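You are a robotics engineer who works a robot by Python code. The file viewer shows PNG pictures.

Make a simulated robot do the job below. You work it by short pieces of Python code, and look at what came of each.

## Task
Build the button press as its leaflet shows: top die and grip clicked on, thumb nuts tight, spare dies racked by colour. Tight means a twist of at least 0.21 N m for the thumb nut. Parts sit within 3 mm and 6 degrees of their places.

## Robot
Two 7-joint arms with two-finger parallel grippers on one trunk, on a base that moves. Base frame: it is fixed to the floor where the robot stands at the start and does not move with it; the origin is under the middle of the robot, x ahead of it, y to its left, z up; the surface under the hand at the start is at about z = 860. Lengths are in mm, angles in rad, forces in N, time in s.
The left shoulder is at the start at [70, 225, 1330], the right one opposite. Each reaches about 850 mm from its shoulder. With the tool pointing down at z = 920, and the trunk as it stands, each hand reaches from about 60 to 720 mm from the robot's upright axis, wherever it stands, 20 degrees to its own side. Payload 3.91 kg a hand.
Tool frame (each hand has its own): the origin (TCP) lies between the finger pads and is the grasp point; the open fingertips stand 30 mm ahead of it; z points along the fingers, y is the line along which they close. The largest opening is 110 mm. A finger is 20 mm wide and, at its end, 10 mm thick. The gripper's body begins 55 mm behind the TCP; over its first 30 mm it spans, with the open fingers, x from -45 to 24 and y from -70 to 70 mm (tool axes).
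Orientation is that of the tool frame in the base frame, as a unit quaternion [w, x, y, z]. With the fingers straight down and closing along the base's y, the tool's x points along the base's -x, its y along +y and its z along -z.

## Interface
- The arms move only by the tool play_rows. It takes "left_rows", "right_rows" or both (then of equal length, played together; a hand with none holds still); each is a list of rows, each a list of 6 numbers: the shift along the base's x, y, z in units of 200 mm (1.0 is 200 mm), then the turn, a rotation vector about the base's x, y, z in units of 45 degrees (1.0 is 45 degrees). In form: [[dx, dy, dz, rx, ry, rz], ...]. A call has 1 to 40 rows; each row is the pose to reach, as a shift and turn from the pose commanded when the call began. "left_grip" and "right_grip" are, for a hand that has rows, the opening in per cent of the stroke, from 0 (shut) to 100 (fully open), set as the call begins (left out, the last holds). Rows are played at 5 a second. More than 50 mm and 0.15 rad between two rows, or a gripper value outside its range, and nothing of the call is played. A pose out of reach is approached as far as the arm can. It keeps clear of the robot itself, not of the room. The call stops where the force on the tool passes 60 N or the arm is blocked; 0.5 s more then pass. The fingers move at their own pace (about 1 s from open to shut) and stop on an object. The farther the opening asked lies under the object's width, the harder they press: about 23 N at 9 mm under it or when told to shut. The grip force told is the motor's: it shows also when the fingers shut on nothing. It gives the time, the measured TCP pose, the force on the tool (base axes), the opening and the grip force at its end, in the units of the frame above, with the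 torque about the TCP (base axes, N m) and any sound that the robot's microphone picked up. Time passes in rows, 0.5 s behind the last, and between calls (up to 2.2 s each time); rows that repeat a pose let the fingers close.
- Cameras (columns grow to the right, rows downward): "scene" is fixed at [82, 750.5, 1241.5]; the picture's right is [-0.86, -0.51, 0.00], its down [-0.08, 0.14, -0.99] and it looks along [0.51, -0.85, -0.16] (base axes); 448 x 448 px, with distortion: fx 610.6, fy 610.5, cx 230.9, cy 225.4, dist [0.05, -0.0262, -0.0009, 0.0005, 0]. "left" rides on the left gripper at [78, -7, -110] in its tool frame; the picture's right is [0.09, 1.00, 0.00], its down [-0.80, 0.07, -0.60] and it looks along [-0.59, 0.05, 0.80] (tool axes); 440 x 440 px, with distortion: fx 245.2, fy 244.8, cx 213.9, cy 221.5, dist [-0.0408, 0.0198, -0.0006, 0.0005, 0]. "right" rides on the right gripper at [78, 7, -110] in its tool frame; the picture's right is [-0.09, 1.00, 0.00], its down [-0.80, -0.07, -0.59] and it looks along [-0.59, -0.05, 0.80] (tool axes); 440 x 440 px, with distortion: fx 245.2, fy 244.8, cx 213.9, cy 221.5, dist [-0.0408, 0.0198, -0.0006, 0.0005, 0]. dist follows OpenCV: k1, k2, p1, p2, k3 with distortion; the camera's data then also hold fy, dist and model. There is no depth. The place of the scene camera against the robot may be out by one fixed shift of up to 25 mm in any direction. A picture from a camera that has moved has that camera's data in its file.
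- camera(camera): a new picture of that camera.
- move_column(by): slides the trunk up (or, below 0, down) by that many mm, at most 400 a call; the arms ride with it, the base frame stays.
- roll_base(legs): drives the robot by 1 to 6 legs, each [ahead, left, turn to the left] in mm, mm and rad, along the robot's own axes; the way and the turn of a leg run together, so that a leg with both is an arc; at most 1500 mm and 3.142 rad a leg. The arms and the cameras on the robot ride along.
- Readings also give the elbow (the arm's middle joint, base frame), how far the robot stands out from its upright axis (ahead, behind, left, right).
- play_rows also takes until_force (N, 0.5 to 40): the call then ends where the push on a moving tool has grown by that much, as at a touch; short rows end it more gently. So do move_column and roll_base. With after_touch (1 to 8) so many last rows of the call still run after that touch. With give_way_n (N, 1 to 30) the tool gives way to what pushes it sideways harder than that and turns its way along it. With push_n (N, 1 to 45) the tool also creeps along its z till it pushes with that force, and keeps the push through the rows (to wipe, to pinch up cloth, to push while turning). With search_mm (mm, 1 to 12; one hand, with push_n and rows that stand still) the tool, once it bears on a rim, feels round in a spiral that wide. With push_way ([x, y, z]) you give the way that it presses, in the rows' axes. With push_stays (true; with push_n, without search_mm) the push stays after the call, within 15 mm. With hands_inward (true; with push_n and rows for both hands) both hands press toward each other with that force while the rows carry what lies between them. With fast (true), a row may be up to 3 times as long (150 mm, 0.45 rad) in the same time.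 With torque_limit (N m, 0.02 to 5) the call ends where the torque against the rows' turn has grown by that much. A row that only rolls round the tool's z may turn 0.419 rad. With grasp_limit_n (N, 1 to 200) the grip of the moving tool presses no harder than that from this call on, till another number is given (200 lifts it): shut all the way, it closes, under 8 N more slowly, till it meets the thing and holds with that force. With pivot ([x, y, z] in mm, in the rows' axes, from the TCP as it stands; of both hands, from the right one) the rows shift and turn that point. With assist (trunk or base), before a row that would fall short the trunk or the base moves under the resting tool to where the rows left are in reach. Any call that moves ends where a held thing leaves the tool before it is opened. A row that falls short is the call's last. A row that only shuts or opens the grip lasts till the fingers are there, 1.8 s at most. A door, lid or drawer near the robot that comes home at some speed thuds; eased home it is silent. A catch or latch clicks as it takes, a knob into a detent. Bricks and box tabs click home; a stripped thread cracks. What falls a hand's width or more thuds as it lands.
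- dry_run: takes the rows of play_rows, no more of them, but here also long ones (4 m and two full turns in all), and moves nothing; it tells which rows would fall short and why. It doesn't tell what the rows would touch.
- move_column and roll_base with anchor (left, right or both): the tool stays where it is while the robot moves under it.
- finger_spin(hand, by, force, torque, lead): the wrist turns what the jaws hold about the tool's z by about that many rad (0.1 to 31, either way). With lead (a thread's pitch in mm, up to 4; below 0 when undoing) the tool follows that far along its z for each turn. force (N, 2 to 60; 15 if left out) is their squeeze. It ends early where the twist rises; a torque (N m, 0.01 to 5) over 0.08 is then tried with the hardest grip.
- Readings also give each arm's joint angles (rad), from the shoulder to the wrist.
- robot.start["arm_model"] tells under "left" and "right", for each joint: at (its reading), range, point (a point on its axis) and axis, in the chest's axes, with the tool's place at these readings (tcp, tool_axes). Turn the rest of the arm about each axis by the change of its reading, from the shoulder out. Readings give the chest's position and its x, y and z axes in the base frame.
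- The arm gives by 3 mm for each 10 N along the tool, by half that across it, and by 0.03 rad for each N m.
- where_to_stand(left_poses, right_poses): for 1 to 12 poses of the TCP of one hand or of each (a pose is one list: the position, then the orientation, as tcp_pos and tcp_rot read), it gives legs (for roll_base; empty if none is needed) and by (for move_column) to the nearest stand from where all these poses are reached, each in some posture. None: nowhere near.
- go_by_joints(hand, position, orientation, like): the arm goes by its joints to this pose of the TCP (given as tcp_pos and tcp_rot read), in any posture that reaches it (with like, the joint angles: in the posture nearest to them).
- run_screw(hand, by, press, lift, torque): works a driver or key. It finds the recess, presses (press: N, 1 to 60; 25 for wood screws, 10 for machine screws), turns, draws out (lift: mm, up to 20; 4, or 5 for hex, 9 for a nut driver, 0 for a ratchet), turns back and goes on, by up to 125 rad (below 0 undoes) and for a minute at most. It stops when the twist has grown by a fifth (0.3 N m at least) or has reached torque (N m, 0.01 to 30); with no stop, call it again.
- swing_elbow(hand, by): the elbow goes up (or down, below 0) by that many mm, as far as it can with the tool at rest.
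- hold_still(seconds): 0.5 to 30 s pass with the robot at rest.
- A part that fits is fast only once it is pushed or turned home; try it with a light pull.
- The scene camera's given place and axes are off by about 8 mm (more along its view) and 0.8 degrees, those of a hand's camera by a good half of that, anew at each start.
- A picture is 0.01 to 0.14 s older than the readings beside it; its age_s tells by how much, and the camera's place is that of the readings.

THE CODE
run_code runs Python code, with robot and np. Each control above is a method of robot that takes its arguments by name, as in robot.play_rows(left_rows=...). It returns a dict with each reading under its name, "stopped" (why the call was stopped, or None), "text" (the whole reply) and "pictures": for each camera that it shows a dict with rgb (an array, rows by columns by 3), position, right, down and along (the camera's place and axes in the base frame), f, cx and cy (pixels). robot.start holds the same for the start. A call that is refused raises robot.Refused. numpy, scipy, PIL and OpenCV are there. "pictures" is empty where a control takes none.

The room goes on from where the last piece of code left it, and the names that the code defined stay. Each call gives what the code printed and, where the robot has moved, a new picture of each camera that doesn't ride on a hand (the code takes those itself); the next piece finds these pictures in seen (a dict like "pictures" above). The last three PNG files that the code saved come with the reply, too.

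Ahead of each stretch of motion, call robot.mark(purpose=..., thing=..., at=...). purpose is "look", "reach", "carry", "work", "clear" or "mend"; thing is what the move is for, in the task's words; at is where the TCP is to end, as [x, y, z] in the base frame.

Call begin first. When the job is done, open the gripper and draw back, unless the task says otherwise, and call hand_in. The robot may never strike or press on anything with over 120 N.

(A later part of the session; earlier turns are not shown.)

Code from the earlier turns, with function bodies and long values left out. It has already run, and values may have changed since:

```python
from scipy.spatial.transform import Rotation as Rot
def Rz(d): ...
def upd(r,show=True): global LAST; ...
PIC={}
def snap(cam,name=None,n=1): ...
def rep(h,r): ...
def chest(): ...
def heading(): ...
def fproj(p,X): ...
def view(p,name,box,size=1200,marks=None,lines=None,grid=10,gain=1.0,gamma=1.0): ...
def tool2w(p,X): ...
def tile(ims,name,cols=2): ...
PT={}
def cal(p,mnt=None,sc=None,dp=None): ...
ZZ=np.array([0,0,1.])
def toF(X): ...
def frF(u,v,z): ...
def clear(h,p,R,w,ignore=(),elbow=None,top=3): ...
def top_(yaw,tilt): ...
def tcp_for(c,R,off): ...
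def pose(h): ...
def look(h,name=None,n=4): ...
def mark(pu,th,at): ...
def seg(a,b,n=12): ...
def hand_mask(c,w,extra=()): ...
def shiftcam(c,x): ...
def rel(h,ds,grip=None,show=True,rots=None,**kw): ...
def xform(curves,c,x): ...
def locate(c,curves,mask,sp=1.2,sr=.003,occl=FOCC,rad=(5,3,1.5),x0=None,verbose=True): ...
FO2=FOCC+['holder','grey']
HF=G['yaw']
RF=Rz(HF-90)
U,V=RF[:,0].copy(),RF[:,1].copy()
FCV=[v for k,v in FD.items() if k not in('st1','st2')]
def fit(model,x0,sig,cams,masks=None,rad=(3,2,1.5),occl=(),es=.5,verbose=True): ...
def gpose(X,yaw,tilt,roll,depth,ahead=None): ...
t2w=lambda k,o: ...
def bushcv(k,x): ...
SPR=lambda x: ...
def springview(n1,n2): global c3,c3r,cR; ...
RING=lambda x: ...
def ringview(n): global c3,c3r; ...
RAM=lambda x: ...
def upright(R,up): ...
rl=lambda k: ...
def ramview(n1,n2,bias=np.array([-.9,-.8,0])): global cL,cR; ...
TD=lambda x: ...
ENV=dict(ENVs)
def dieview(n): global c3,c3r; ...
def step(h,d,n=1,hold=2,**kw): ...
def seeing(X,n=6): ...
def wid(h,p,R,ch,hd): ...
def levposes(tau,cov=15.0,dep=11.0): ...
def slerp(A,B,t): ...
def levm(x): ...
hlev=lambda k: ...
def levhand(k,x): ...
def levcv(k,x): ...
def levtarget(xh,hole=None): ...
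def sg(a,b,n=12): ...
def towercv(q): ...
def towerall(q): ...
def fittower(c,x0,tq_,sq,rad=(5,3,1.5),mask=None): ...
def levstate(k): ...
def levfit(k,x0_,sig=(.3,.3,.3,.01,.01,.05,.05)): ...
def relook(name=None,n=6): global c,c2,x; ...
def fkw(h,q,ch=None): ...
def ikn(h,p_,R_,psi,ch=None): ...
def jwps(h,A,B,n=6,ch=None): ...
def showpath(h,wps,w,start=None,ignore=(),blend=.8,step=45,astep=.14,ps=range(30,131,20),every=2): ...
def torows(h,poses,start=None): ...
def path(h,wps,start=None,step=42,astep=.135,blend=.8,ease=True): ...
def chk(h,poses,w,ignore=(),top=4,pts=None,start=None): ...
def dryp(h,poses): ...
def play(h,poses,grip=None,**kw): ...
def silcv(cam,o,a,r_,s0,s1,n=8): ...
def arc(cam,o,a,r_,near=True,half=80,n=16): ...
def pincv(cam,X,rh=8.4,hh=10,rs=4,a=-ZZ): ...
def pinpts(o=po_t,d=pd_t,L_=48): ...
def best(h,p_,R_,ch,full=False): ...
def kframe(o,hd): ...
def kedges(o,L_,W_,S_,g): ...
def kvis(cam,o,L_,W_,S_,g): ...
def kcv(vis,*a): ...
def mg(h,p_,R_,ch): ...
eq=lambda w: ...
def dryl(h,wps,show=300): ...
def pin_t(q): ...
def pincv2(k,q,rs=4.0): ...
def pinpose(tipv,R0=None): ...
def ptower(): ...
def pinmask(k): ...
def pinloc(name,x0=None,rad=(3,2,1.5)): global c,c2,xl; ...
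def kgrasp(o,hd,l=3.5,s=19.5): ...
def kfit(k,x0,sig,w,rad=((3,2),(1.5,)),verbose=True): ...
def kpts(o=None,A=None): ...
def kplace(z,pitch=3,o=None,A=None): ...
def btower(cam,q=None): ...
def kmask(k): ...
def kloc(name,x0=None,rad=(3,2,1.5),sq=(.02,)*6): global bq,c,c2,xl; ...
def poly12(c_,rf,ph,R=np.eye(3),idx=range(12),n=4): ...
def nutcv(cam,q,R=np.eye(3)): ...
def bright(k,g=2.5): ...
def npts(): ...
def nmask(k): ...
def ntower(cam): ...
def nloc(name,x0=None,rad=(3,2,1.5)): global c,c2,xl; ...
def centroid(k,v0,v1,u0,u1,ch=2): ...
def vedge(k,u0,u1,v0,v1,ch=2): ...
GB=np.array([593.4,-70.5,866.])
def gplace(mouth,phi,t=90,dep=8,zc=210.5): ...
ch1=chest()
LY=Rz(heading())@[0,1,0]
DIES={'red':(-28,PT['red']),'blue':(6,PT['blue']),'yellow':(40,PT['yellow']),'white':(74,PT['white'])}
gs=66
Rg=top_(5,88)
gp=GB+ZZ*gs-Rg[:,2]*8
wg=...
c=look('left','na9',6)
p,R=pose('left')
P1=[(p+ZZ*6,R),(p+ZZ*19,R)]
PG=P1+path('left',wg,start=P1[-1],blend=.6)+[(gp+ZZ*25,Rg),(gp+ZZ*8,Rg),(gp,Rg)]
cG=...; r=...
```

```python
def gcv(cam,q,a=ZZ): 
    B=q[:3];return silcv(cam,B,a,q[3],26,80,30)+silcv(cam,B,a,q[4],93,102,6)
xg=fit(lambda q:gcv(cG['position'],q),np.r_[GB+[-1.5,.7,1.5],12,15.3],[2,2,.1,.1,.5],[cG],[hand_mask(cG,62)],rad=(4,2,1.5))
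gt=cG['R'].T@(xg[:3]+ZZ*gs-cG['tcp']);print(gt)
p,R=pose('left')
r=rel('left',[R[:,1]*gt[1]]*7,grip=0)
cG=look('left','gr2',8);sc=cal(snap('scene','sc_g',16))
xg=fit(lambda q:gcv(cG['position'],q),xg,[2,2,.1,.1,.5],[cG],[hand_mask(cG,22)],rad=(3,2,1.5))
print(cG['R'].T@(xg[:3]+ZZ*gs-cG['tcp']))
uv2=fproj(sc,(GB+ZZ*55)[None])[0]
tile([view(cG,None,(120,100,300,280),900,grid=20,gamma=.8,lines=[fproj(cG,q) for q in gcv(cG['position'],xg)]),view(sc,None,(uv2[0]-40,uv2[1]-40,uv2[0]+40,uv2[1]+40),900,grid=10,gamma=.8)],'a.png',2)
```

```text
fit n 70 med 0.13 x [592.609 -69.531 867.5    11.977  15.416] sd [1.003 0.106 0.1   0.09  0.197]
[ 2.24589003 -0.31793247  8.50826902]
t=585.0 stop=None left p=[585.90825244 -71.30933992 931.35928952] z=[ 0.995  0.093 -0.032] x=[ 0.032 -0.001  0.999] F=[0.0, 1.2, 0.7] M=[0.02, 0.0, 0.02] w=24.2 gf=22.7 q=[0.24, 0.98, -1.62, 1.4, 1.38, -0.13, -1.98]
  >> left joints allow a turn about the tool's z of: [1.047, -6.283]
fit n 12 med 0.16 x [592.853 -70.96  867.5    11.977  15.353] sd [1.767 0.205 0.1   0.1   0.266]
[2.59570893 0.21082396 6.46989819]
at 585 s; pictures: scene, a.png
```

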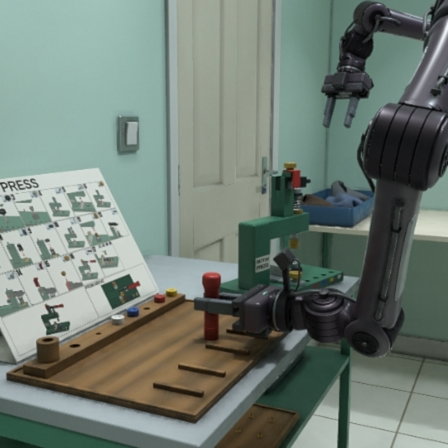

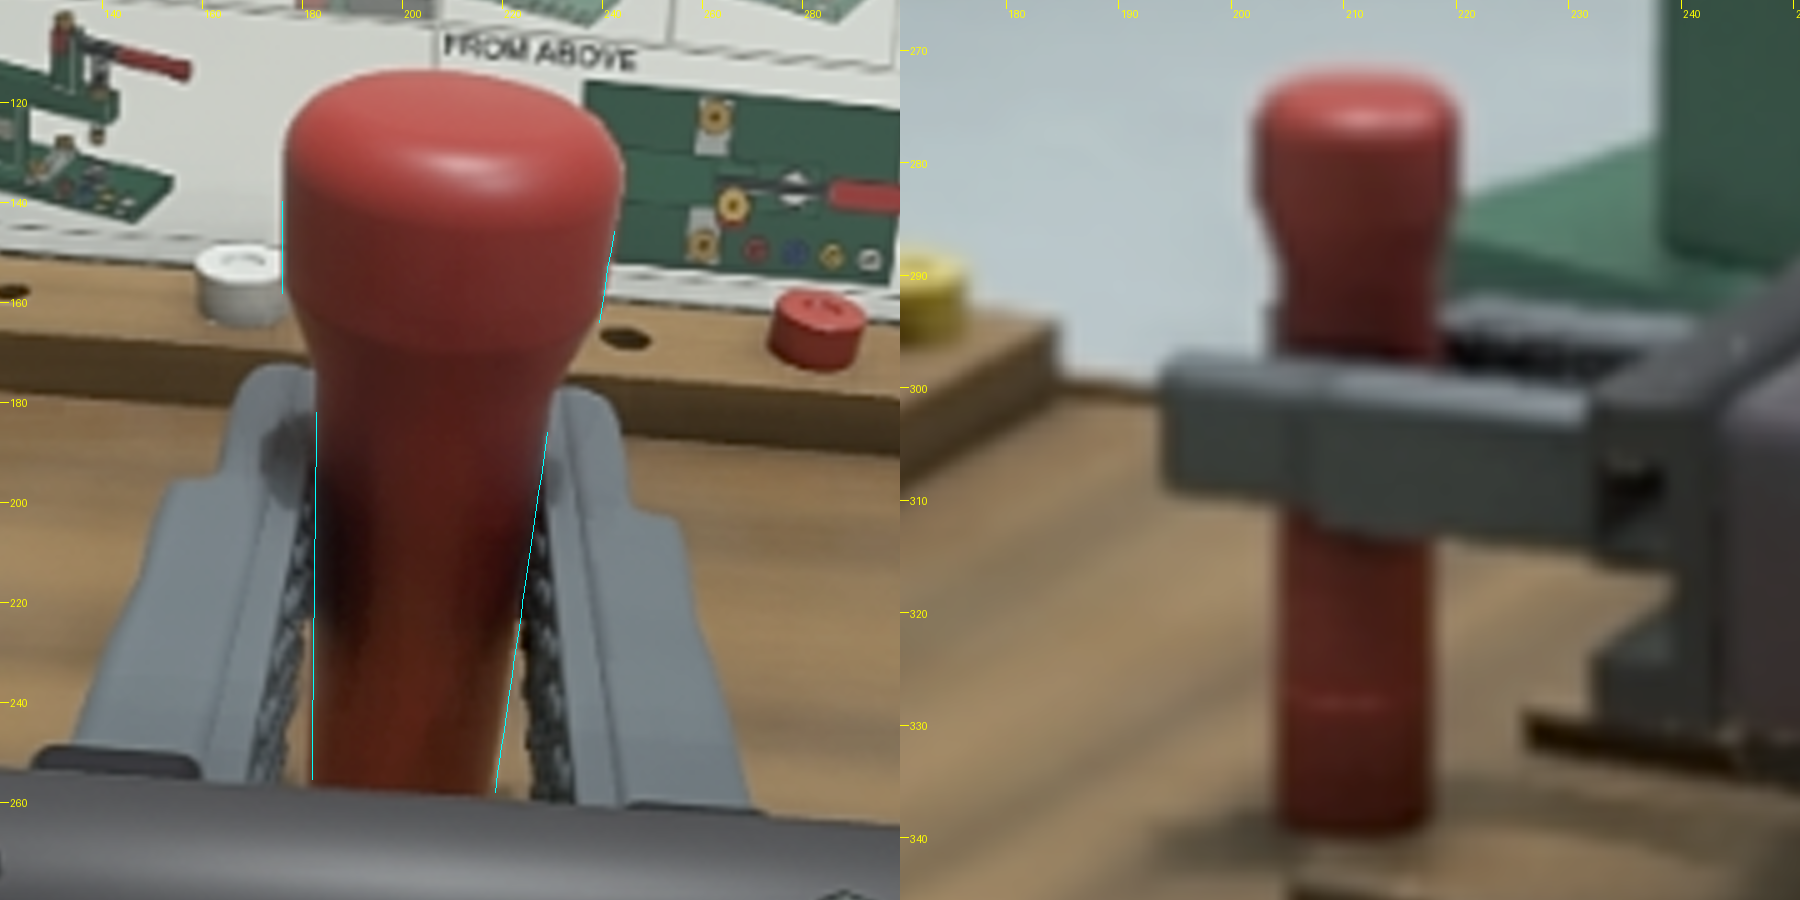

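```python
g_m=cG['R'].T@(np.array([592.9,-70.85,867.3])-cG['tcp']);g_a=cG['R'].T@ZZ;print(g_m,g_a)
def levmodel(cam,q):
    # q: v at the pin, v at the body's end, z at the body's end, u of the body's end, stub length, half thickness, stub radius
    P0=frF(-52,q[0],210.7);P1=frF(q[3],q[1],q[2]);a=(P1-P0)/np.linalg.norm(P1-P0);n=np.cross(ZZ,a);n/=np.linalg.norm(n);w=np.cross(a,n);T=q[5]
    return [seg(P1-a*65+w*12+n*T*s,P1-a*1+w*12+n*T*s,24) for s in(-1,1)]+[seg(P1+w*12-n*(T-1),P1+w*12+n*(T-1),6)]+silcv(cam,P1,a,q[6],3,q[4]-3,10)+[arc(cam,P1+a*(q[4]-.3),a,q[6]-.5,True,60,8)]
ims=[];LQ=[]
for k,wd in(('na4',25.3),('na5',25.3),('na9',42),('kp4',23.1),('gr1',0)):
    if k=='gr1': continue
    cc=cal(PIC[k]);mk=hand_mask(cc,wd,[tool2w(cc,npts())])
    x_=fit(lambda q:xform(ntower(cc['position']+q[:3])[3:10],cc,q),[1.5,-1,0,0,0,.005],[2]*3+[.005]*3,[cc],[mk],rad=(4,2,1.5),verbose=False);k2=shiftcam(cc,x_)
    q=fit(lambda q:levmodel(k2['position'],q),[0,0,210.5,34.5,19,6.2,4.5],[.5,1,.15,1,1,.2,.3],[k2],[mk],rad=(3,2,1.5));LQ.append(q)
    u_=fproj(k2,frF(20,0,215)[None])[0];ims.append(view(cc,None,(u_[0]-65,u_[1]-50,u_[0]+75,u_[1]+50),900,grid=10,gamma=.7,lines=[fproj(k2,z) for z in levmodel(k2['position'],q)]))
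tile(ims,'a.png',2)
```

```text
[-63.56883664   0.35222891   8.63482696] [ 0.99948616 -0.0037215  -0.0318365 ]
fit n 81 med 0.27 x [ -0.514  -0.453 210.501  33.81   19.51    5.8     4.755] sd [0.276 0.142 0.15  0.399 0.489 0.114 0.163]
fit n 80 med 0.24 x [ -0.615  -0.436 210.494  33.222  19.32    5.801   4.726] sd [0.265 0.137 0.149 0.422 0.498 0.112 0.155]
fit n 79 med 0.22 x [ -0.875  -0.502 210.498  33.111  19.742   5.816   4.751] sd [0.22  0.125 0.149 0.334 0.41  0.096 0.143]
fit n 81 med 0.19 x [ -0.464   0.321 210.484  33.638  18.946   5.853   4.711] sd [0.252 0.164 0.149 0.547 0.585 0.109 0.146]
at 585 s; pictures: a.png
```

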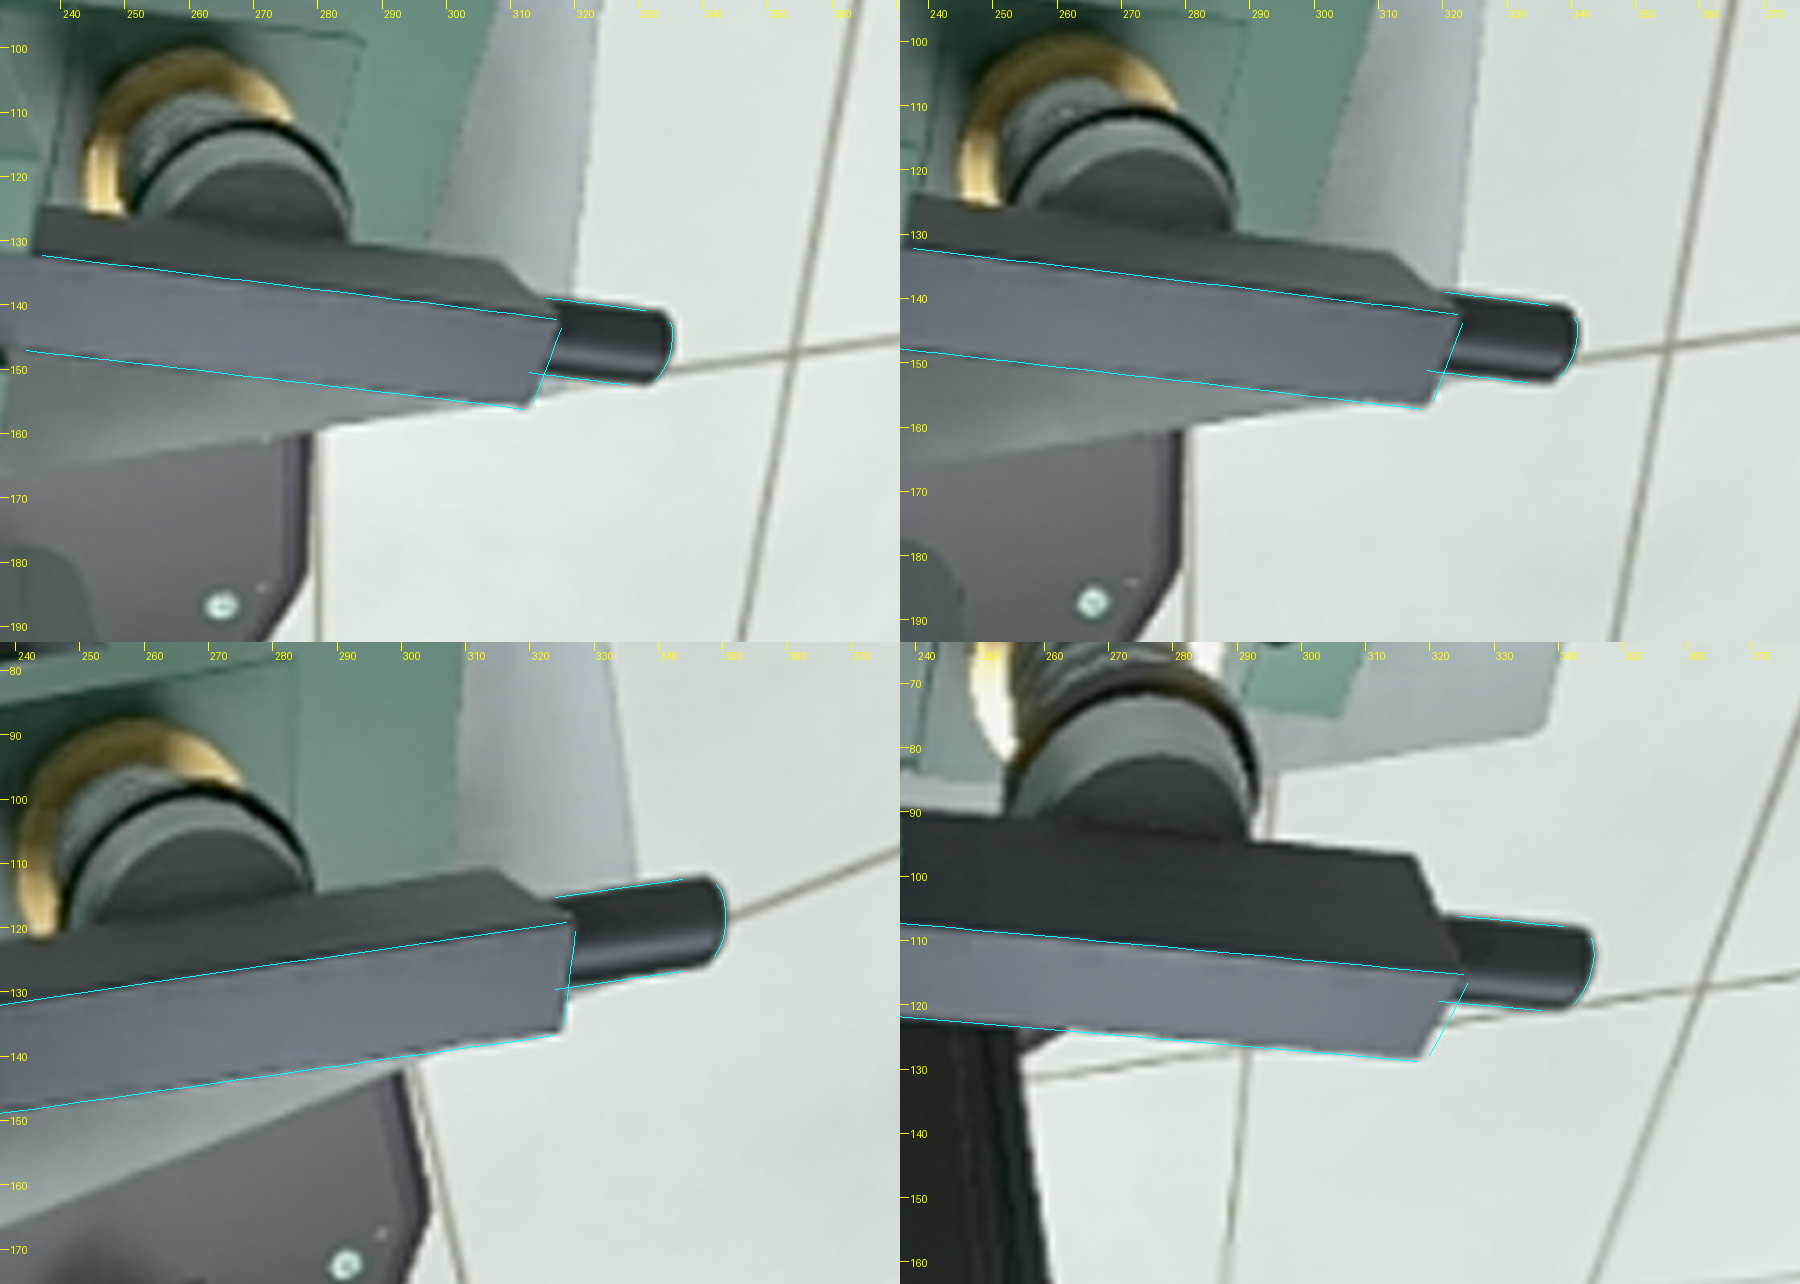

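```python
ENV.pop('grip',None);STB=np.array([52.8,-.6,209.7])
def gpts(): 
    e=np.cross(g_a,[0,1,0]);t=np.linspace(0,2*np.pi,12,endpoint=False)
    return np.array([g_m+g_a*s+r_*(np.cos(a)*e+np.sin(a)*np.array([0,1.,0])) for s,r_ in[(0,12),(20,12),(40,12),(60,12),(80,12),(90,15.4),(109,15.4)] for a in t])
def gput(mouth,phi=10,dv=0,dz=0):
    n=np.sin(np.radians(phi))*V-np.cos(np.radians(phi))*ZZ;R0=np.c_[U,np.cross(n,U),n];R_=Rot.from_rotvec(np.cross(R0@g_a,U)).as_matrix()@R0
    return tcp_for(frF(mouth,STB[1]+dv,STB[2]+dz),R_,g_m),R_
ghv,Rgp=gput(64);p,R=pose('left');SH=LY*(-120)
E_=np.array([650,-175,1150.])
W=jwps('left',(p+ZZ*70,R,70),(E_,Rgp,120),5)
for p_,R_ in W: print(np.round(p_),R_[:,2].round(2),R_[:,0].round(2),best('left',p_,R_,None,True))
w1=[(p+ZZ*55+[8,0,0],R),([635,-85,1030],W[0][1]),([665,-110,1075],W[1][1]),([675,-135,1108],W[2][1]),([668,-158,1133],W[3][1]),(E_,Rgp)]
P1=[(p+ZZ*6,R),(p+ZZ*22,R)]
PA=P1+path('left',w1,start=P1[-1],blend=.6)
chk('left',PA[2:],24,start=PA[1],top=3,pts=gpts());dryp('left',PA)
w2=[([635,-400,1190],Rgp),([615,-560,1185],Rgp),(ghv+U*18+ZZ*45,Rgp),(ghv+U*8+ZZ*6,Rgp)]
PB=path('left',w2,start=(E_+SH,Rgp),blend=.7)+[(ghv+U*3,Rgp),(ghv,Rgp)]
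chk('left',PB,24,start=(E_+SH,Rgp),top=5,pts=gpts());chk('left',[(E_+SH,Rgp)],24,start=(E_,Rgp),top=2,pts=gpts())
dryl('left',w1+[(np.array(a,float)-SH,b) for a,b in w2+[gput(33)]])
```

```text
[ 691. -288. 1075.] [ 0.88 -0.46  0.07] [-0.02  0.11  0.99] 10..110 m0.69 [0.5, 1.0, -1.4, 1.8, 0.7, 0.1, -2.2]
[ 678. -441. 1131.] [ 0.51 -0.86 -0.03] [-0.07 -0.07  0.99] 10..110 m0.65 [1.1, 0.8, -1.9, 1.9, 0.4, 0.2, -2.1]
[ 638. -466. 1115.] [ 0.18 -0.89 -0.43] [-0.2  -0.46  0.86] 20..120 m0.60 [1.2, 0.8, -1.7, 1.9, -0.3, 0.2, -2.3]
[ 641. -357. 1096.] [ 0.12 -0.53 -0.84] [-0.3  -0.83  0.48] 70..130 m0.57 [1.5, 0.9, -1.7, 1.9, -0.9, 0.1, -2.4]
[ 650. -175. 1150.] [ 0.18  0.   -0.98] [-0.16 -0.99 -0.03] 110..130 m0.29 [2.2, 0.9, -2.2, 1.9, -1.2, 0.1, -2.4]
24 clear [(29.7, 'held', 'tray', [587.0, -71.0, 960.0]), (35.7, 'held', 'table', [587.0, -71.0, 960.0]), (35.9, 'held', 'slat', [587.0, -71.0, 960.0])]
every row is in reach
13 clear [(11.6, 'held', 'stub', [608.0, -605.0, 1098.0]), (15.9, 'finger', 'nutT', [635.0, -409.0, 1187.0]), (17.5, 'finger', 'st3', [635.0, -409.0, 1187.0]), (19.6, 'held', 'nutT', [645.0, -360.0, 1175.0]), (23.2, 'held', 'st3', [642.0, -372.0, 1179.0])]
1 clear [(74.5, 'held', 'earB', [661.0, -295.0, 1150.0]), (74.8, 'held', 'earF', [661.0, -295.0, 1150.0])]
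11 every row is in reach
at 585 s; pictures: scene
```

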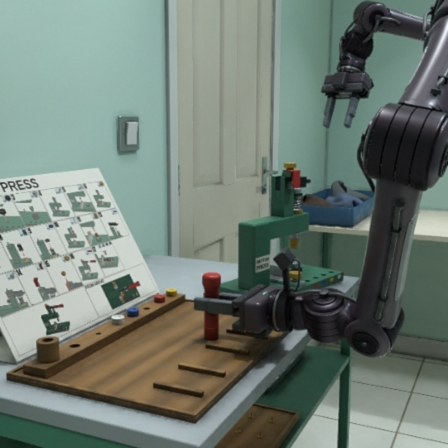

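```python
E_=np.array([655,-190,1170.])
w1=[(p+ZZ*55+[8,0,0],R),([640,-95,1050],slerp(R,Rgp,.25)),([665,-140,1120],slerp(R,Rgp,.6)),(E_,Rgp)]
PA=P1+path('left',w1,start=P1[-1],blend=.6)
chk('left',PA[2:],24,start=PA[1],top=3,pts=gpts())
w2=[([638,-390,1200],Rgp),([615,-560,1190],Rgp),(ghv+U*18+ZZ*45,Rgp),(ghv+U*8+ZZ*6,Rgp)]
ok=dryp('left',PA) and dryl('left',w1+[(np.array(a,float)-SH,b) for a,b in w2+[gput(33)]])
if ok:
    mark('carry','grip',ghv);r=play('left',PA)
    pr=snap('right',None,2);view(pr,'a.png',(0,0,440,440),800,grid=40)
```

```text
18 clear [(29.8, 'held', 'tray', [587.0, -71.0, 960.0]), (35.8, 'held', 'table', [587.0, -71.0, 960.0]), (35.9, 'held', 'slat', [587.0, -71.0, 960.0])]
every row is in reach
9 every row is in reach
t=589.4 stop=None left p=[ 653.99760158 -191.2658844  1168.54412118] z=[ 0.171  0.006 -0.985] x=[-0.151 -0.988 -0.032] F=[-0.8, 0.8, -0.6] M=[-0.03, -0.02, 0.01] w=24.2 gf=23.1 q=[1.86, 0.94, -1.75, 1.92, -1.46, 0.04, -2.41]
  >> left joints allow a turn about the tool's z of: [0.524, -5.411]
at 589 s; pictures: scene, a.png
```

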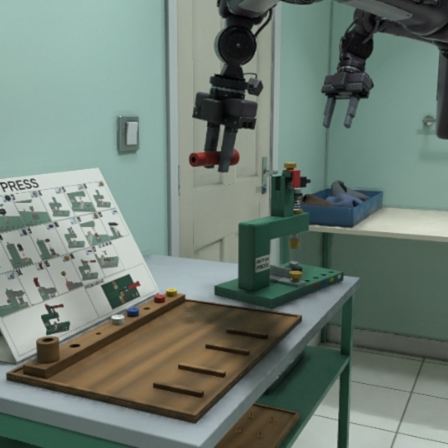

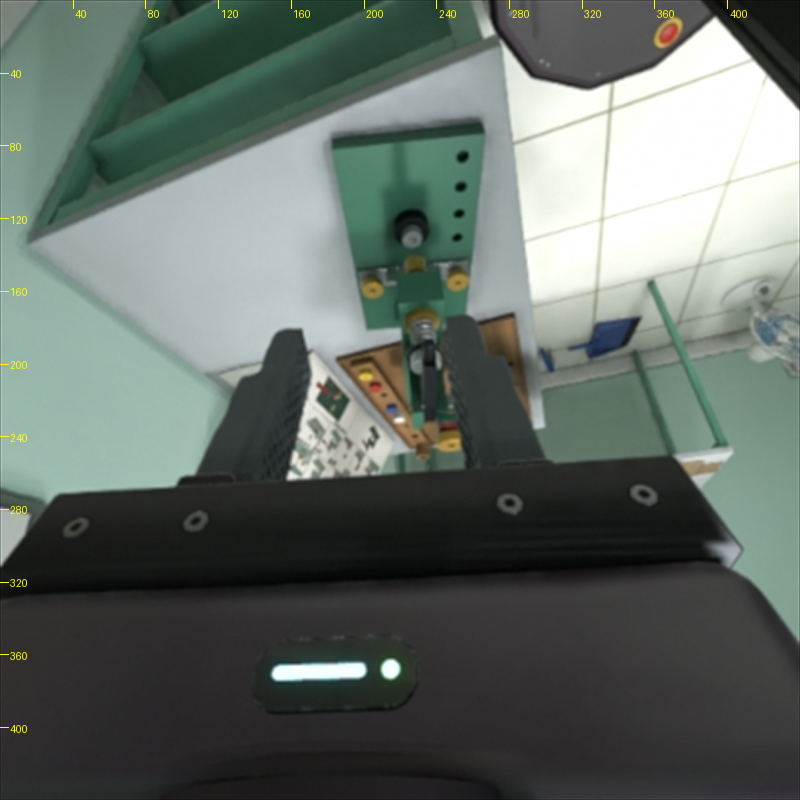

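```python
sc=cal(snap('scene','sc_g2',16));cg2=look('left','gr3',6)
mark('carry','grip',ghv)
r=robot.roll_base(legs=[[0,-120,0]]);upd(r,False);rep('left',r);print(r['robot x, y, heading'],r['chest position'],r['right_tcp_pos'])
PB=path('left',w2,blend=.7)+[(ghv+U*3,Rgp),(ghv,Rgp)]
chk('left',PB,24,top=4,pts=gpts())
if r['stopped'] is None and dryp('left',PB+[gput(33)]):
    r=play('left',PB)
    c=look('left','gr4',8);s2=cal(snap('scene','sc_g3',16));cr_=look('right','gr4R',8)
    us=fproj(s2,frF(*STB)[None])[0];ur=fproj(cr_,frF(*STB)[None])[0]
    tile([view(c,None,(0,0,440,440),630,grid=40,gamma=.8),view(s2,None,(us[0]-25,us[1]-35,us[0]+45,us[1]+35),630,grid=10,gamma=.8),view(cr_,None,(ur[0]-50,ur[1]-60,ur[0]+50,ur[1]+40),630,grid=10,gamma=.8,marks=[ur])],'a.png',3)
```

```text
t=591.3 stop=None left p=[ 665.63335079 -313.13887781 1170.58220757] z=[ 0.173  0.006 -0.985] x=[-0.154 -0.988 -0.033] F=[0.1, -0.4, -1.5] M=[0.01, 0.01, 0.02] w=24.2 gf=23.8 q=[1.86, 0.94, -1.74, 1.92, -1.46, 0.04, -2.41]
[199.8, -582.1, 0.083] [201.8, -584.4, 1378.2] [631.8, -832.7, 1239.0]
13 clear [(11.6, 'held', 'stub', [608.0, -605.0, 1098.0]), (25.8, 'finger', 'nutT', [630.0, -448.0, 1197.0]), (26.3, 'finger', 'st3', [634.0, -423.0, 1198.0]), (29.5, 'held', 'lever', [608.0, -605.0, 1098.0])]
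every row is in reach
t=594.2 stop=None left p=[ 607.633386   -605.00635572 1097.4683382 ] z=[ 0.172  0.005 -0.985] x=[-0.153 -0.988 -0.032] F=[-0.3, -0.3, -0.9] M=[-0.01, 0.02, 0.02] w=24.2 gf=22.5 q=[1.93, 0.01, -1.97, 1.82, -1.13, 0.08, -1.6]
  >> left joints allow a turn about the tool's z of: [1.571, -4.712]
at 594 s; pictures: scene, a.png
```

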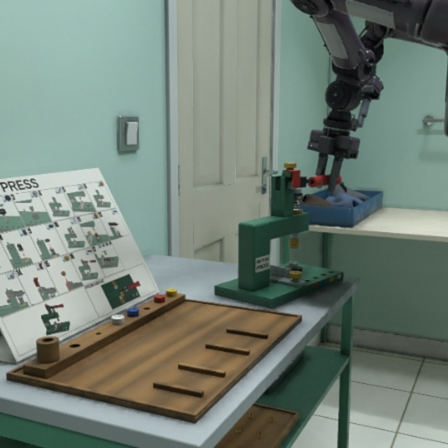

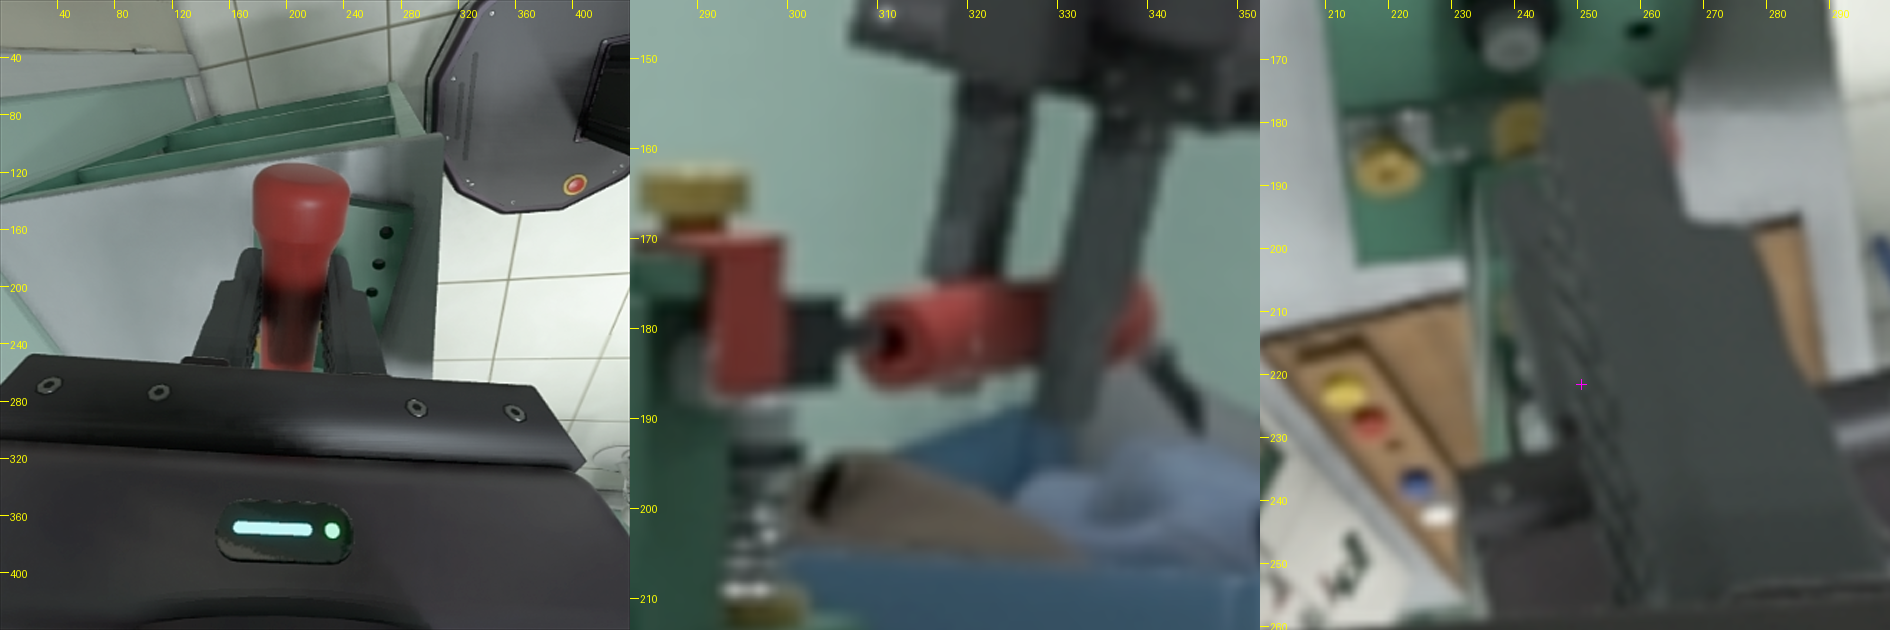

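```python
for i,q in enumerate(FCV): print(i,len(q),toF(q[0]).ravel().round(1),toF(q[len(q)//2]).ravel().round(1))
def gmask(k): return hand_mask(k,24.2,[tool2w(k,gpts())])
cl=locate(c,FCV[:4]+FCV[5:15],gmask(c),sp=2.5,sr=.003,occl=FO2,rad=(4,2,1.5))
def ghand(k,q):
    a=Rot.from_rotvec([0,q[3],q[2]]).as_matrix()@g_a;B=g_m+g_a*66+[q[4],q[0],q[1]]-a*66;return B,a
def gcv2(k,q):
    B,a=ghand(k,q);B=t2w(k,B);a=k['R']@a;return silcv(k['position'],B,a,q[5],26,80,30)+silcv(k['position'],B,a,q[6],93,102,6)
mk=np.zeros((440,440),np.uint8);mk[250:]=1
for k in(cG,cg2,c):
    qg=fit(lambda q:gcv2(k,q),[0,0,0,0,0,11.98,15.4],[.6,1,.02,.02,.01,.05,.1],[k],[mk],rad=(2,1.5))
    B,a=ghand(k,qg);print(B.round(2),a.round(4))
print('mouth',toF(t2w(cl,B)),'axis',RF.T@(cl['R']@a), 'raw',toF(t2w(c,g_m)))
tile([view(c,None,(160,100,320,260),900,grid=10,gamma=.7,lines=[fproj(cl,q) for q in FCV[:4]+FCV[5:15]]+[fproj(c,q) for q in gcv2(c,qg)]),view(s2,None,(295,165,325,195),900,grid=5,gamma=.8)],'a.png',2)
```

```text
0 21 [-29.1 -47.5   0. ] [-27.1 -60.1   0. ]
1 21 [  5.  -47.5   0. ] [  7.  -60.1   0. ]
2 21 [ 39.  -47.5   0. ] [ 41.  -60.1   0. ]
3 21 [ 73.1 -47.5   0. ] [ 75.1 -60.1   0. ]
4 33 [ -1.9  12.  141.2] [  1.9 -12.  141.2]
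5 40 [-185.  -75.    0.] [-44. -75.   0.]
6 40 [-185.   75.    0.] [-44.  75.   0.]
7 22 [ 94.9 -70.    0. ] [94.9  3.3  0. ]
8 22 [-189.9  -70.     0. ] [-189.9    3.3    0. ]
9 12 [-22.  -21.7 141.2] [  2.  -21.7 141.2]
10 10 [-22.   21.7 141.2] [  2.4  21.7 141.2]
11 12 [-22.  -21.7 101.9] [  2.  -21.7 101.9]
12 20 [-122.   -21.7  103.8] [-72.  -21.7 103.8]
13 10 [ 23.7 -20.  141.2] [ 23.7   2.2 141.2]
14 10 [ 23.7 -21.7 105. ] [ 23.7 -21.7 123.9]
15 16 [-69.6 -17.1 146. ] [-69.6 -17.1 186.5]
16 16 [-34.  -17.1 146. ] [-34.  -17.1 186.5]
17 8 [-68.  -17.1 141.2] [-50.9 -17.1 141.2]
fit n 55 med 0.11 x [-0.591 -1.2   -0.166 -0.     0.     0.001] sd [0.722 1.065 1.979 0.003 0.003 0.003]
fit n 57 med 0.39 x [-0.055  0.356  0.007  0.006  0.    11.972 15.4  ] sd [0.094 0.672 0.004 0.017 0.01  0.048 0.091]
[-63.55  -0.18   9.4 ] [ 0.9993  0.0034 -0.038 ]
fit n 63 med 0.35 x [-0.212  0.774  0.009 -0.003  0.    11.981 15.34 ] sd [0.087 0.65  0.004 0.017 0.01  0.047 0.09 ]
[-63.57  -0.43   9.24] [ 0.9996  0.0049 -0.0292]
fit n 58 med 0.36 x [ 0.073  0.456 -0.004 -0.009  0.    11.989 15.337] sd [0.092 0.664 0.004 0.017 0.01  0.047 0.091]
[-63.58   0.66   8.51] [ 0.9997 -0.0073 -0.023 ]
mouth [ 64.94513106  -1.98649511 209.21815331] axis [ 0.99993789  0.00843384 -0.0072863 ] raw [ 63.67564424  -1.23184135 209.33049568]
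at 594 s; pictures: a.png
```

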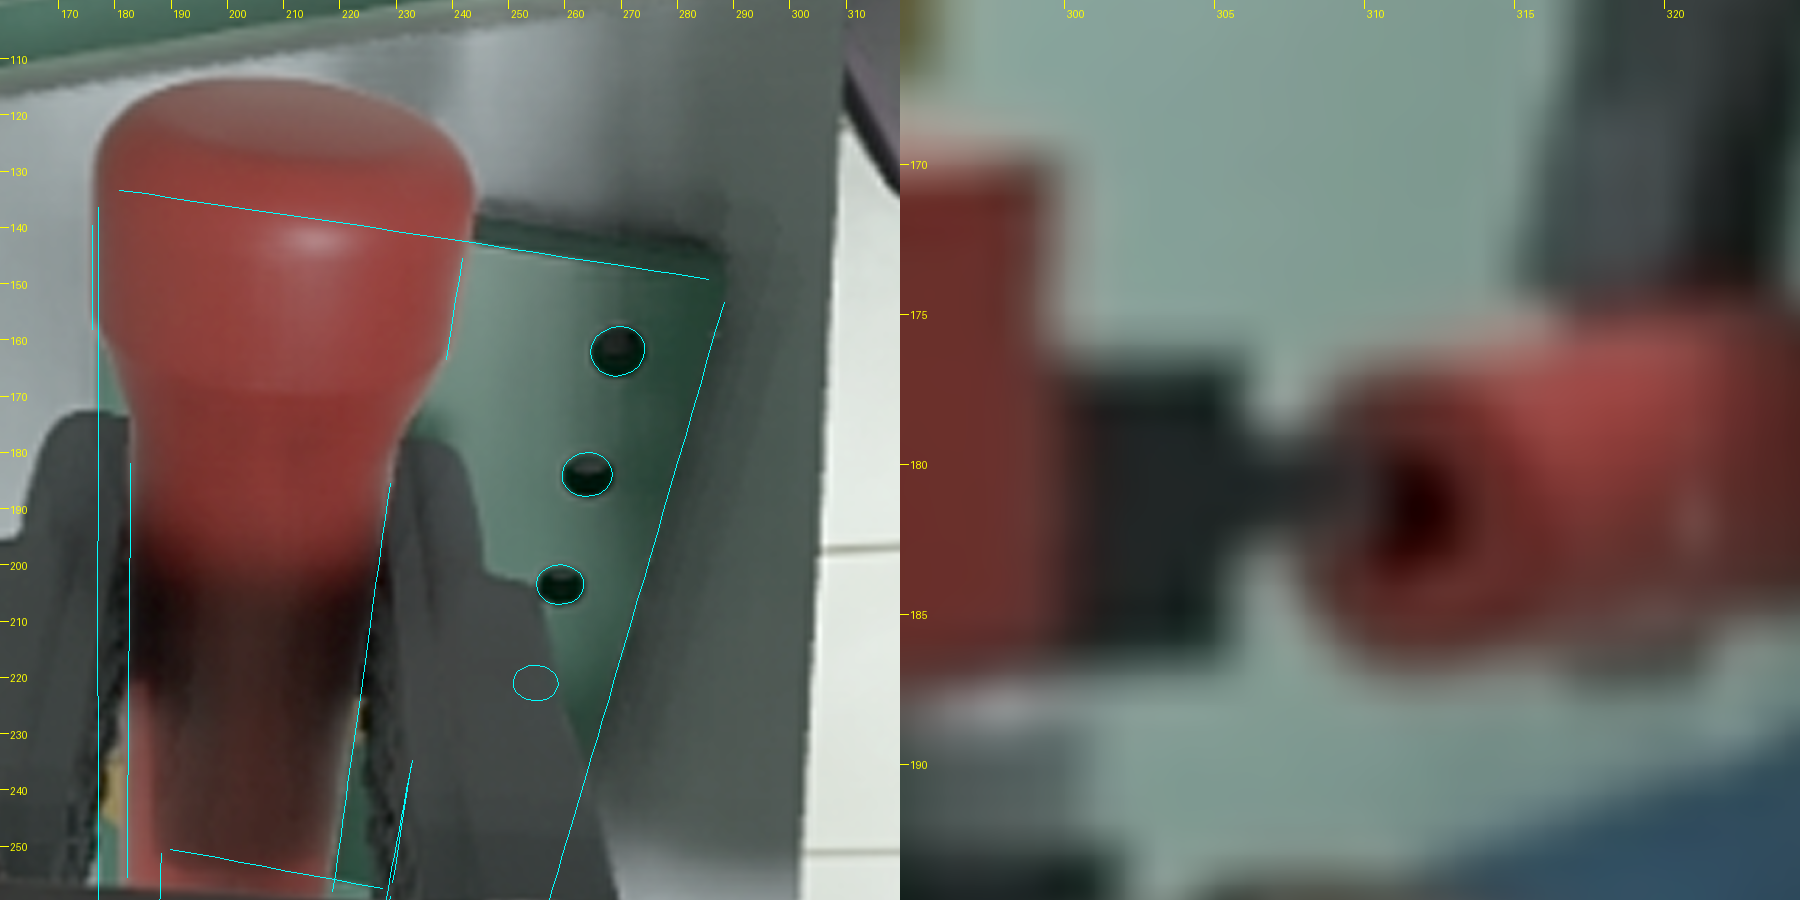

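```python
s0=cal(PIC['sc_g2'])
def stubcv(cam,o):
    P1=frF(33.5,STB[1],STB[2])+o
    return silcv(cam,P1,U,4.75,9,17,6)+[arc(cam,P1+U*18.6,U,4.6,True,65,10)]+[seg(P1+ZZ*s*12-V*5.9-U*18,P1+ZZ*s*12-V*5.9-U*2,6) for s in(-1,1)]+[seg(P1-V*5.9+ZZ*a,P1-V*5.9+ZZ*b,4) for a,b in((6.5,10.5),(-10.5,-6.5))]
xs=fit(lambda q:stubcv(s0['position'],V*q[0]+ZZ*q[1]),[0,0],[4,4],[s0],[None],rad=(2,1.5,1.),es=.3);so=V*xs[0]+ZZ*xs[1]
def mouthcv(cam,M):
    t=np.radians(np.r_[np.linspace(-140,-60,9),np.linspace(60,140,9)]);C_=M+11.8*(np.cos(t)[:,None]*-V+np.sin(t)[:,None]*ZZ)
    tb=np.radians(np.linspace(-160,-80,9));t2=np.radians(np.linspace(-90,70,10))
    return [M+11.8*(np.cos(tb)[:,None]*-V+np.sin(tb)[:,None]*ZZ),C_[9:15],M+5.4*(np.cos(t2)[:,None]*-V+np.sin(t2)[:,None]*ZZ)]+silcv(cam,M,U,12,2,14,6)
def mouthfit(s,u_,x0):
    x_=fit(lambda q:mouthcv(s['position'],frF(u_,*q)+so),x0,[3,4],[s],[None],rad=(1.5,1.,1.),es=.3);return x_
xm=mouthfit(s2,65,[-1.5,207.5])
tile([view(s0,None,(295,165,325,195),900,grid=5,gamma=.8,lines=[fproj(s0,q) for q in stubcv(s0['position'],so)]),view(s2,None,(295,165,325,195),900,grid=5,gamma=.8,lines=[fproj(s2,q) for q in mouthcv(s2['position'],frF(65,*xm)+so)])],'a.png',2)
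```

```text
fit n 41 med 0.23 x [ 2.027 -1.426] sd [0.462 0.364]
fit n 37 med 0.26 x [ -1.392 206.111] sd [0.668 0.346]
at 594 s; pictures: a.png
```

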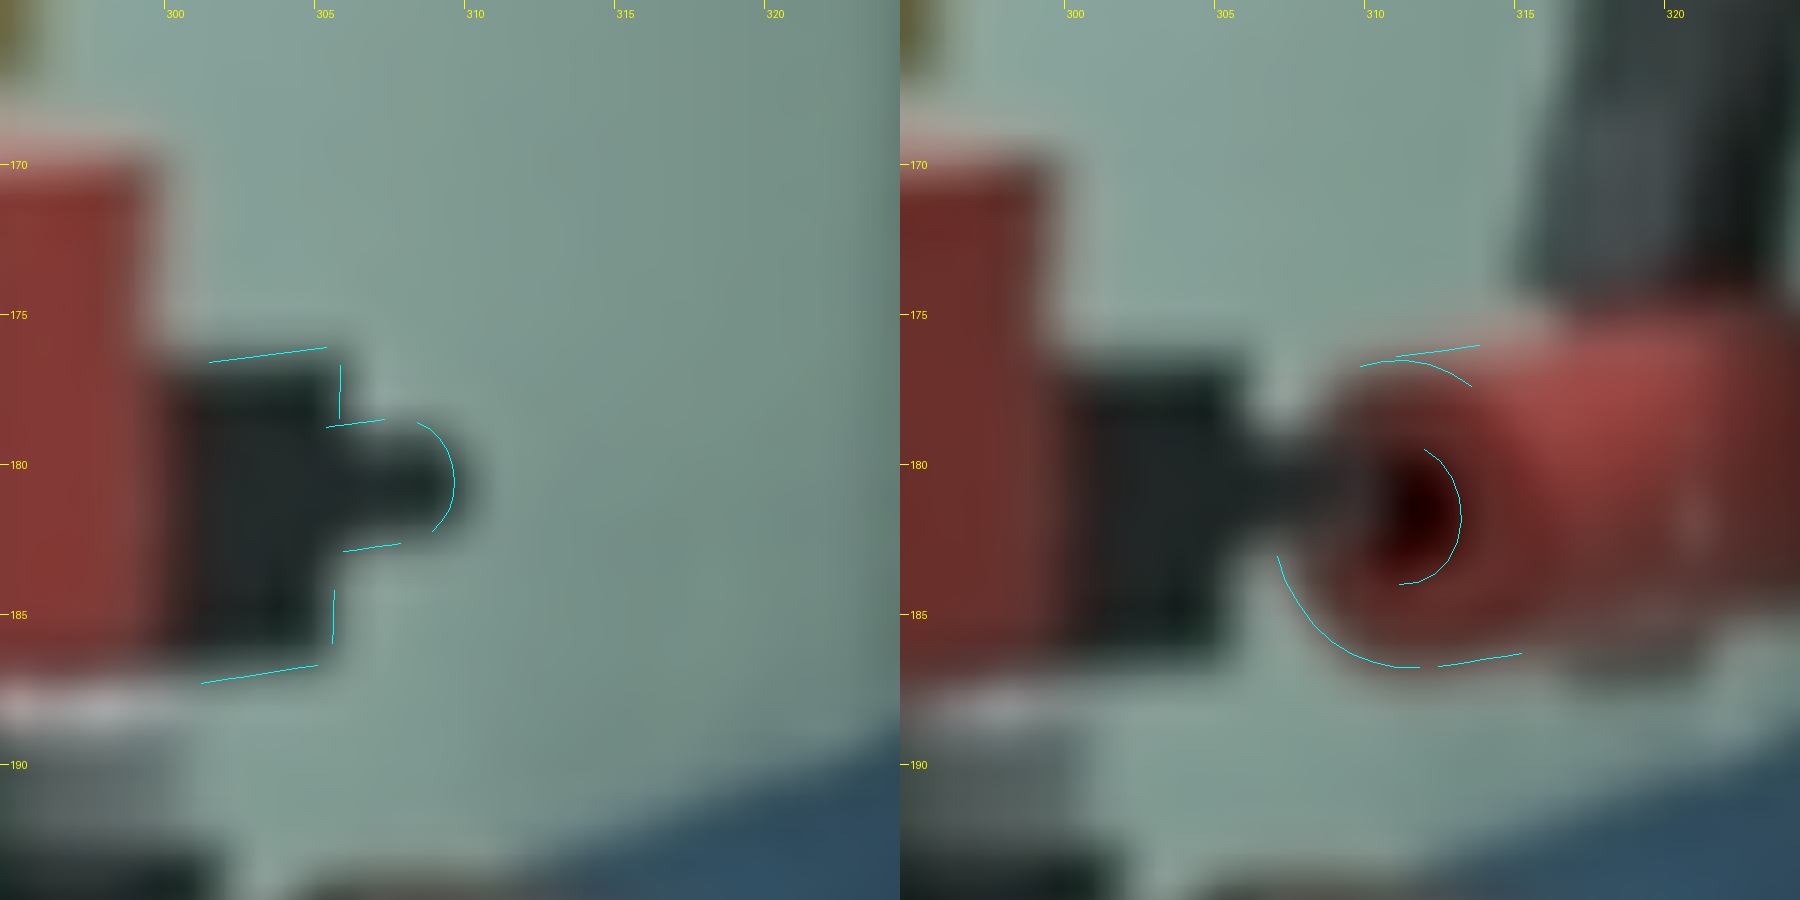

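```python
def gscene(cam,u_,q):
    M=frF(u_,q[0],q[1])+so;a=U+ZZ*q[2];a/=np.linalg.norm(a)
    return mouthcv(cam,M)+[silcv(cam,M,a,12,50,58,3)[k] for k in(0,1)]+[arc(cam,M+a*105,a,15,True,50,8)]+[silcv(cam,M,a,12,36,48,5)[k] for k in(0,1)]
xm=fit(lambda q:gscene(s2['position'],64.3,q),[-1.8,206.1,0],[3,3,.03],[s2],[None],rad=(1.5,1.,1.),es=.3)
a_=view(s2,None,(300,160,345,205),900,grid=5,gamma=.8,lines=[fproj(s2,q) for q in gscene(s2['position'],64.3,xm)])
p,R=pose('left');mark('work','grip',p-U*31+ZZ*3.5)
cr=V*1.2+ZZ*3.6
r=rel('left',[cr*.7-U*2,cr-U*5,cr-U*7.5,cr-U*8,cr-U*8])
c=look('left','gr5',8);s2=cal(snap('scene','sc_g4',16))
cl=locate(shiftcam(c,np.r_[0,0,-3,0,0,0]),FCV[:4]+FCV[5:9],gmask(c),sp=1.2,sr=.003,occl=FO2,rad=(4,2,1.5));gm=toF(t2w(cl,[-63.57,.15,8.8])).ravel();print('mouth',gm)
xm=fit(lambda q:gscene(s2['position'],gm[0],q),[-.6,209.5,0],[3,3,.03],[s2],[None],rad=(1.5,1.,1.),es=.3)
tile([a_,view(s2,None,(300,160,345,205),900,grid=5,gamma=.8,lines=[fproj(s2,q) for q in gscene(s2['position'],gm[0],xm)])],'a.png',2)
```

```text
fit n 59 med 0.27 x [ -2.729 206.141   0.012] sd [0.58  0.336 0.01 ]
t=596.1 stop=None left p=[ 610.93407055 -596.32661448 1101.48769743] z=[ 0.172  0.007 -0.985] x=[-0.152 -0.988 -0.034] F=[0.6, 0.6, -0.2] M=[-0.02, 0.01, 0.02] w=24.2 gf=22.8 q=[1.94, 0.04, -1.97, 1.83, -1.13, 0.09, -1.61]
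  >> left joints allow a turn about the tool's z of: [1.571, -4.712]
fit n 68 med 0.17 x [-0.367 -0.638  0.264 -0.     0.001  0.001] sd [0.632 0.714 1.067 0.003 0.003 0.003]
mouth [ 55.18729128   0.68588741 210.34849499]
fit n 51 med 0.21 x [ -0.434 210.38    0.022] sd [0.581 0.364 0.011]
at 596 s; pictures: scene, a.png
```

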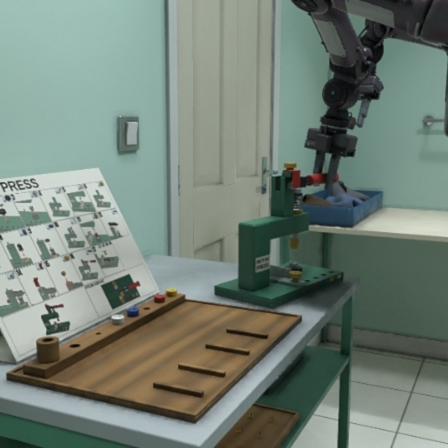

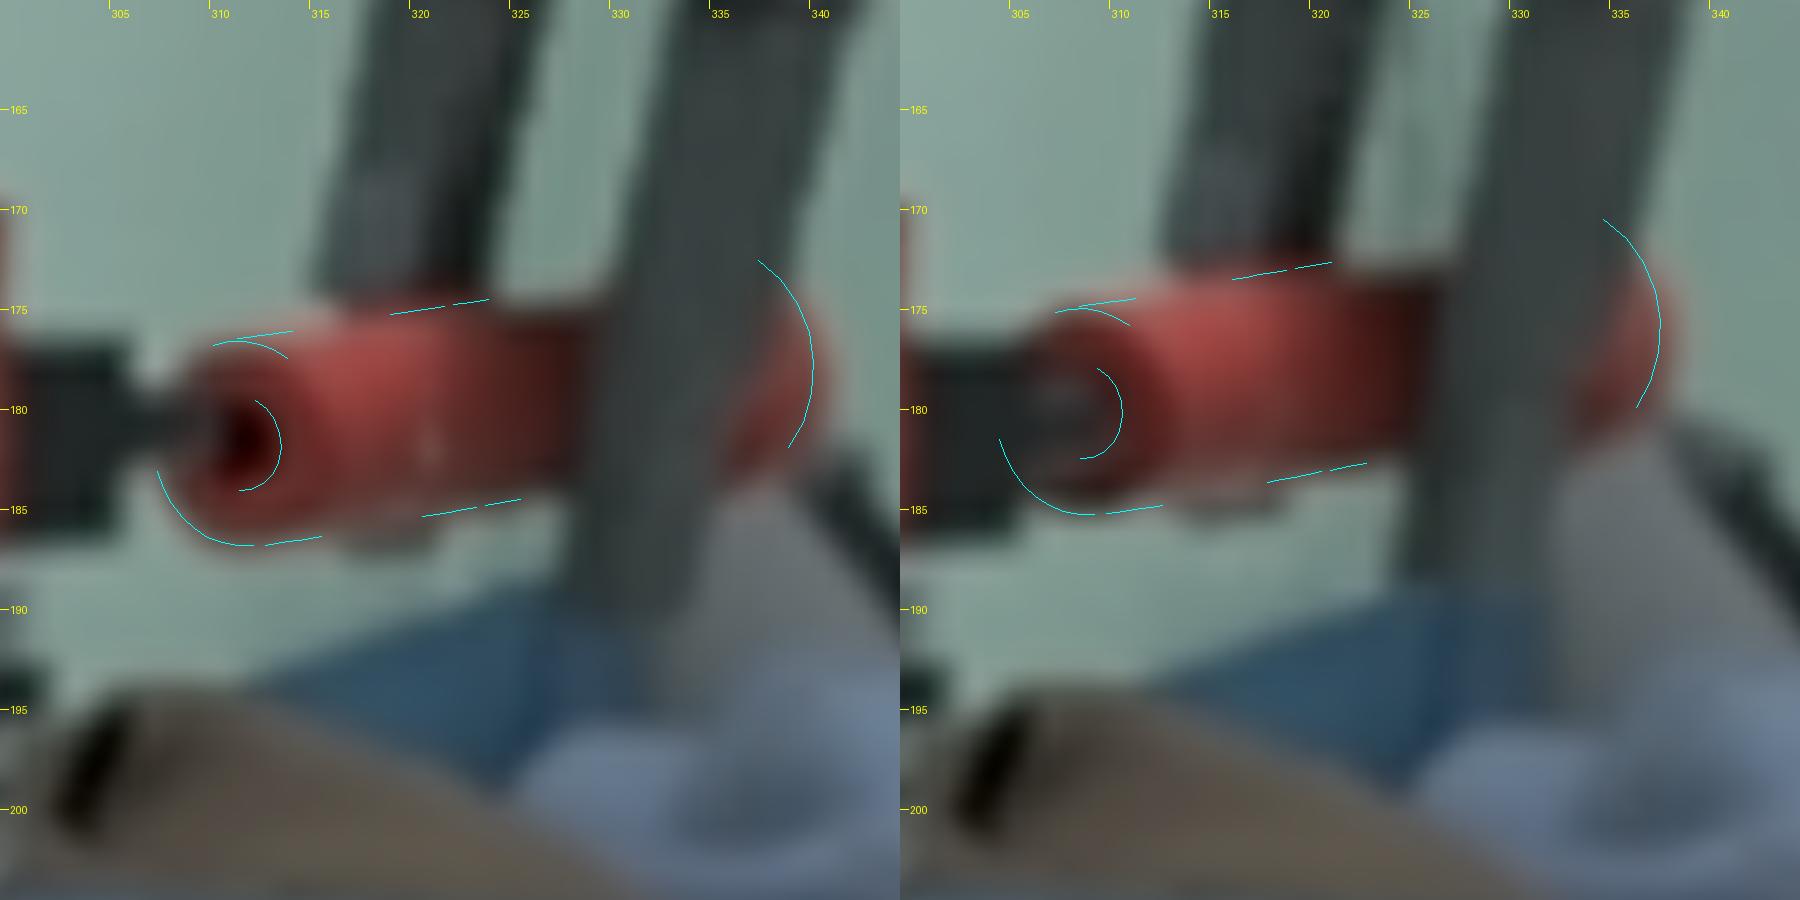

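```python
cr=-V*.6-ZZ*.5
r=rel('left',[cr-U*s for s in(.6,2,3.5,5.5,8,11,14,16.5,18.5,20.5,22,23.5)],until_force=8)
def gstate(nm):
    global c,s2,cl,gm
    c=look('left',nm,8);s2=cal(snap('scene','sc_'+nm,16))
    cl=locate(shiftcam(c,np.r_[0,0,-3,0,0,0]),FCV[:4]+FCV[5:9],gmask(c),sp=1.2,sr=.003,occl=FO2,rad=(4,2,1.5),verbose=False);gm=toF(t2w(cl,[-63.57,.15,8.8])).ravel();print('mouth',gm.round(2))
    tile([view(c,None,(140,90,300,270),900,grid=10,gamma=.7),view(s2,None,(292,160,342,205),900,grid=5,gamma=.8)],'a.png',2)
gstate('gr6')
```

```text
t=598.7 stop=None left p=[ 613.81719153 -573.8411044  1100.70935363] z=[ 0.173  0.006 -0.985] x=[-0.153 -0.988 -0.033] F=[-0.3, -2.4, -0.7] M=[0.01, -0.03, 0.03] w=24.2 gf=22.9 q=[1.95, 0.11, -1.99, 1.88, -1.12, 0.07, -1.64]
  >> left joints allow a turn about the tool's z of: [1.571, -4.712]
  >> heard: snap
mouth [ 33.08   0.2  210.3 ]
at 599 s; pictures: scene, a.png
```

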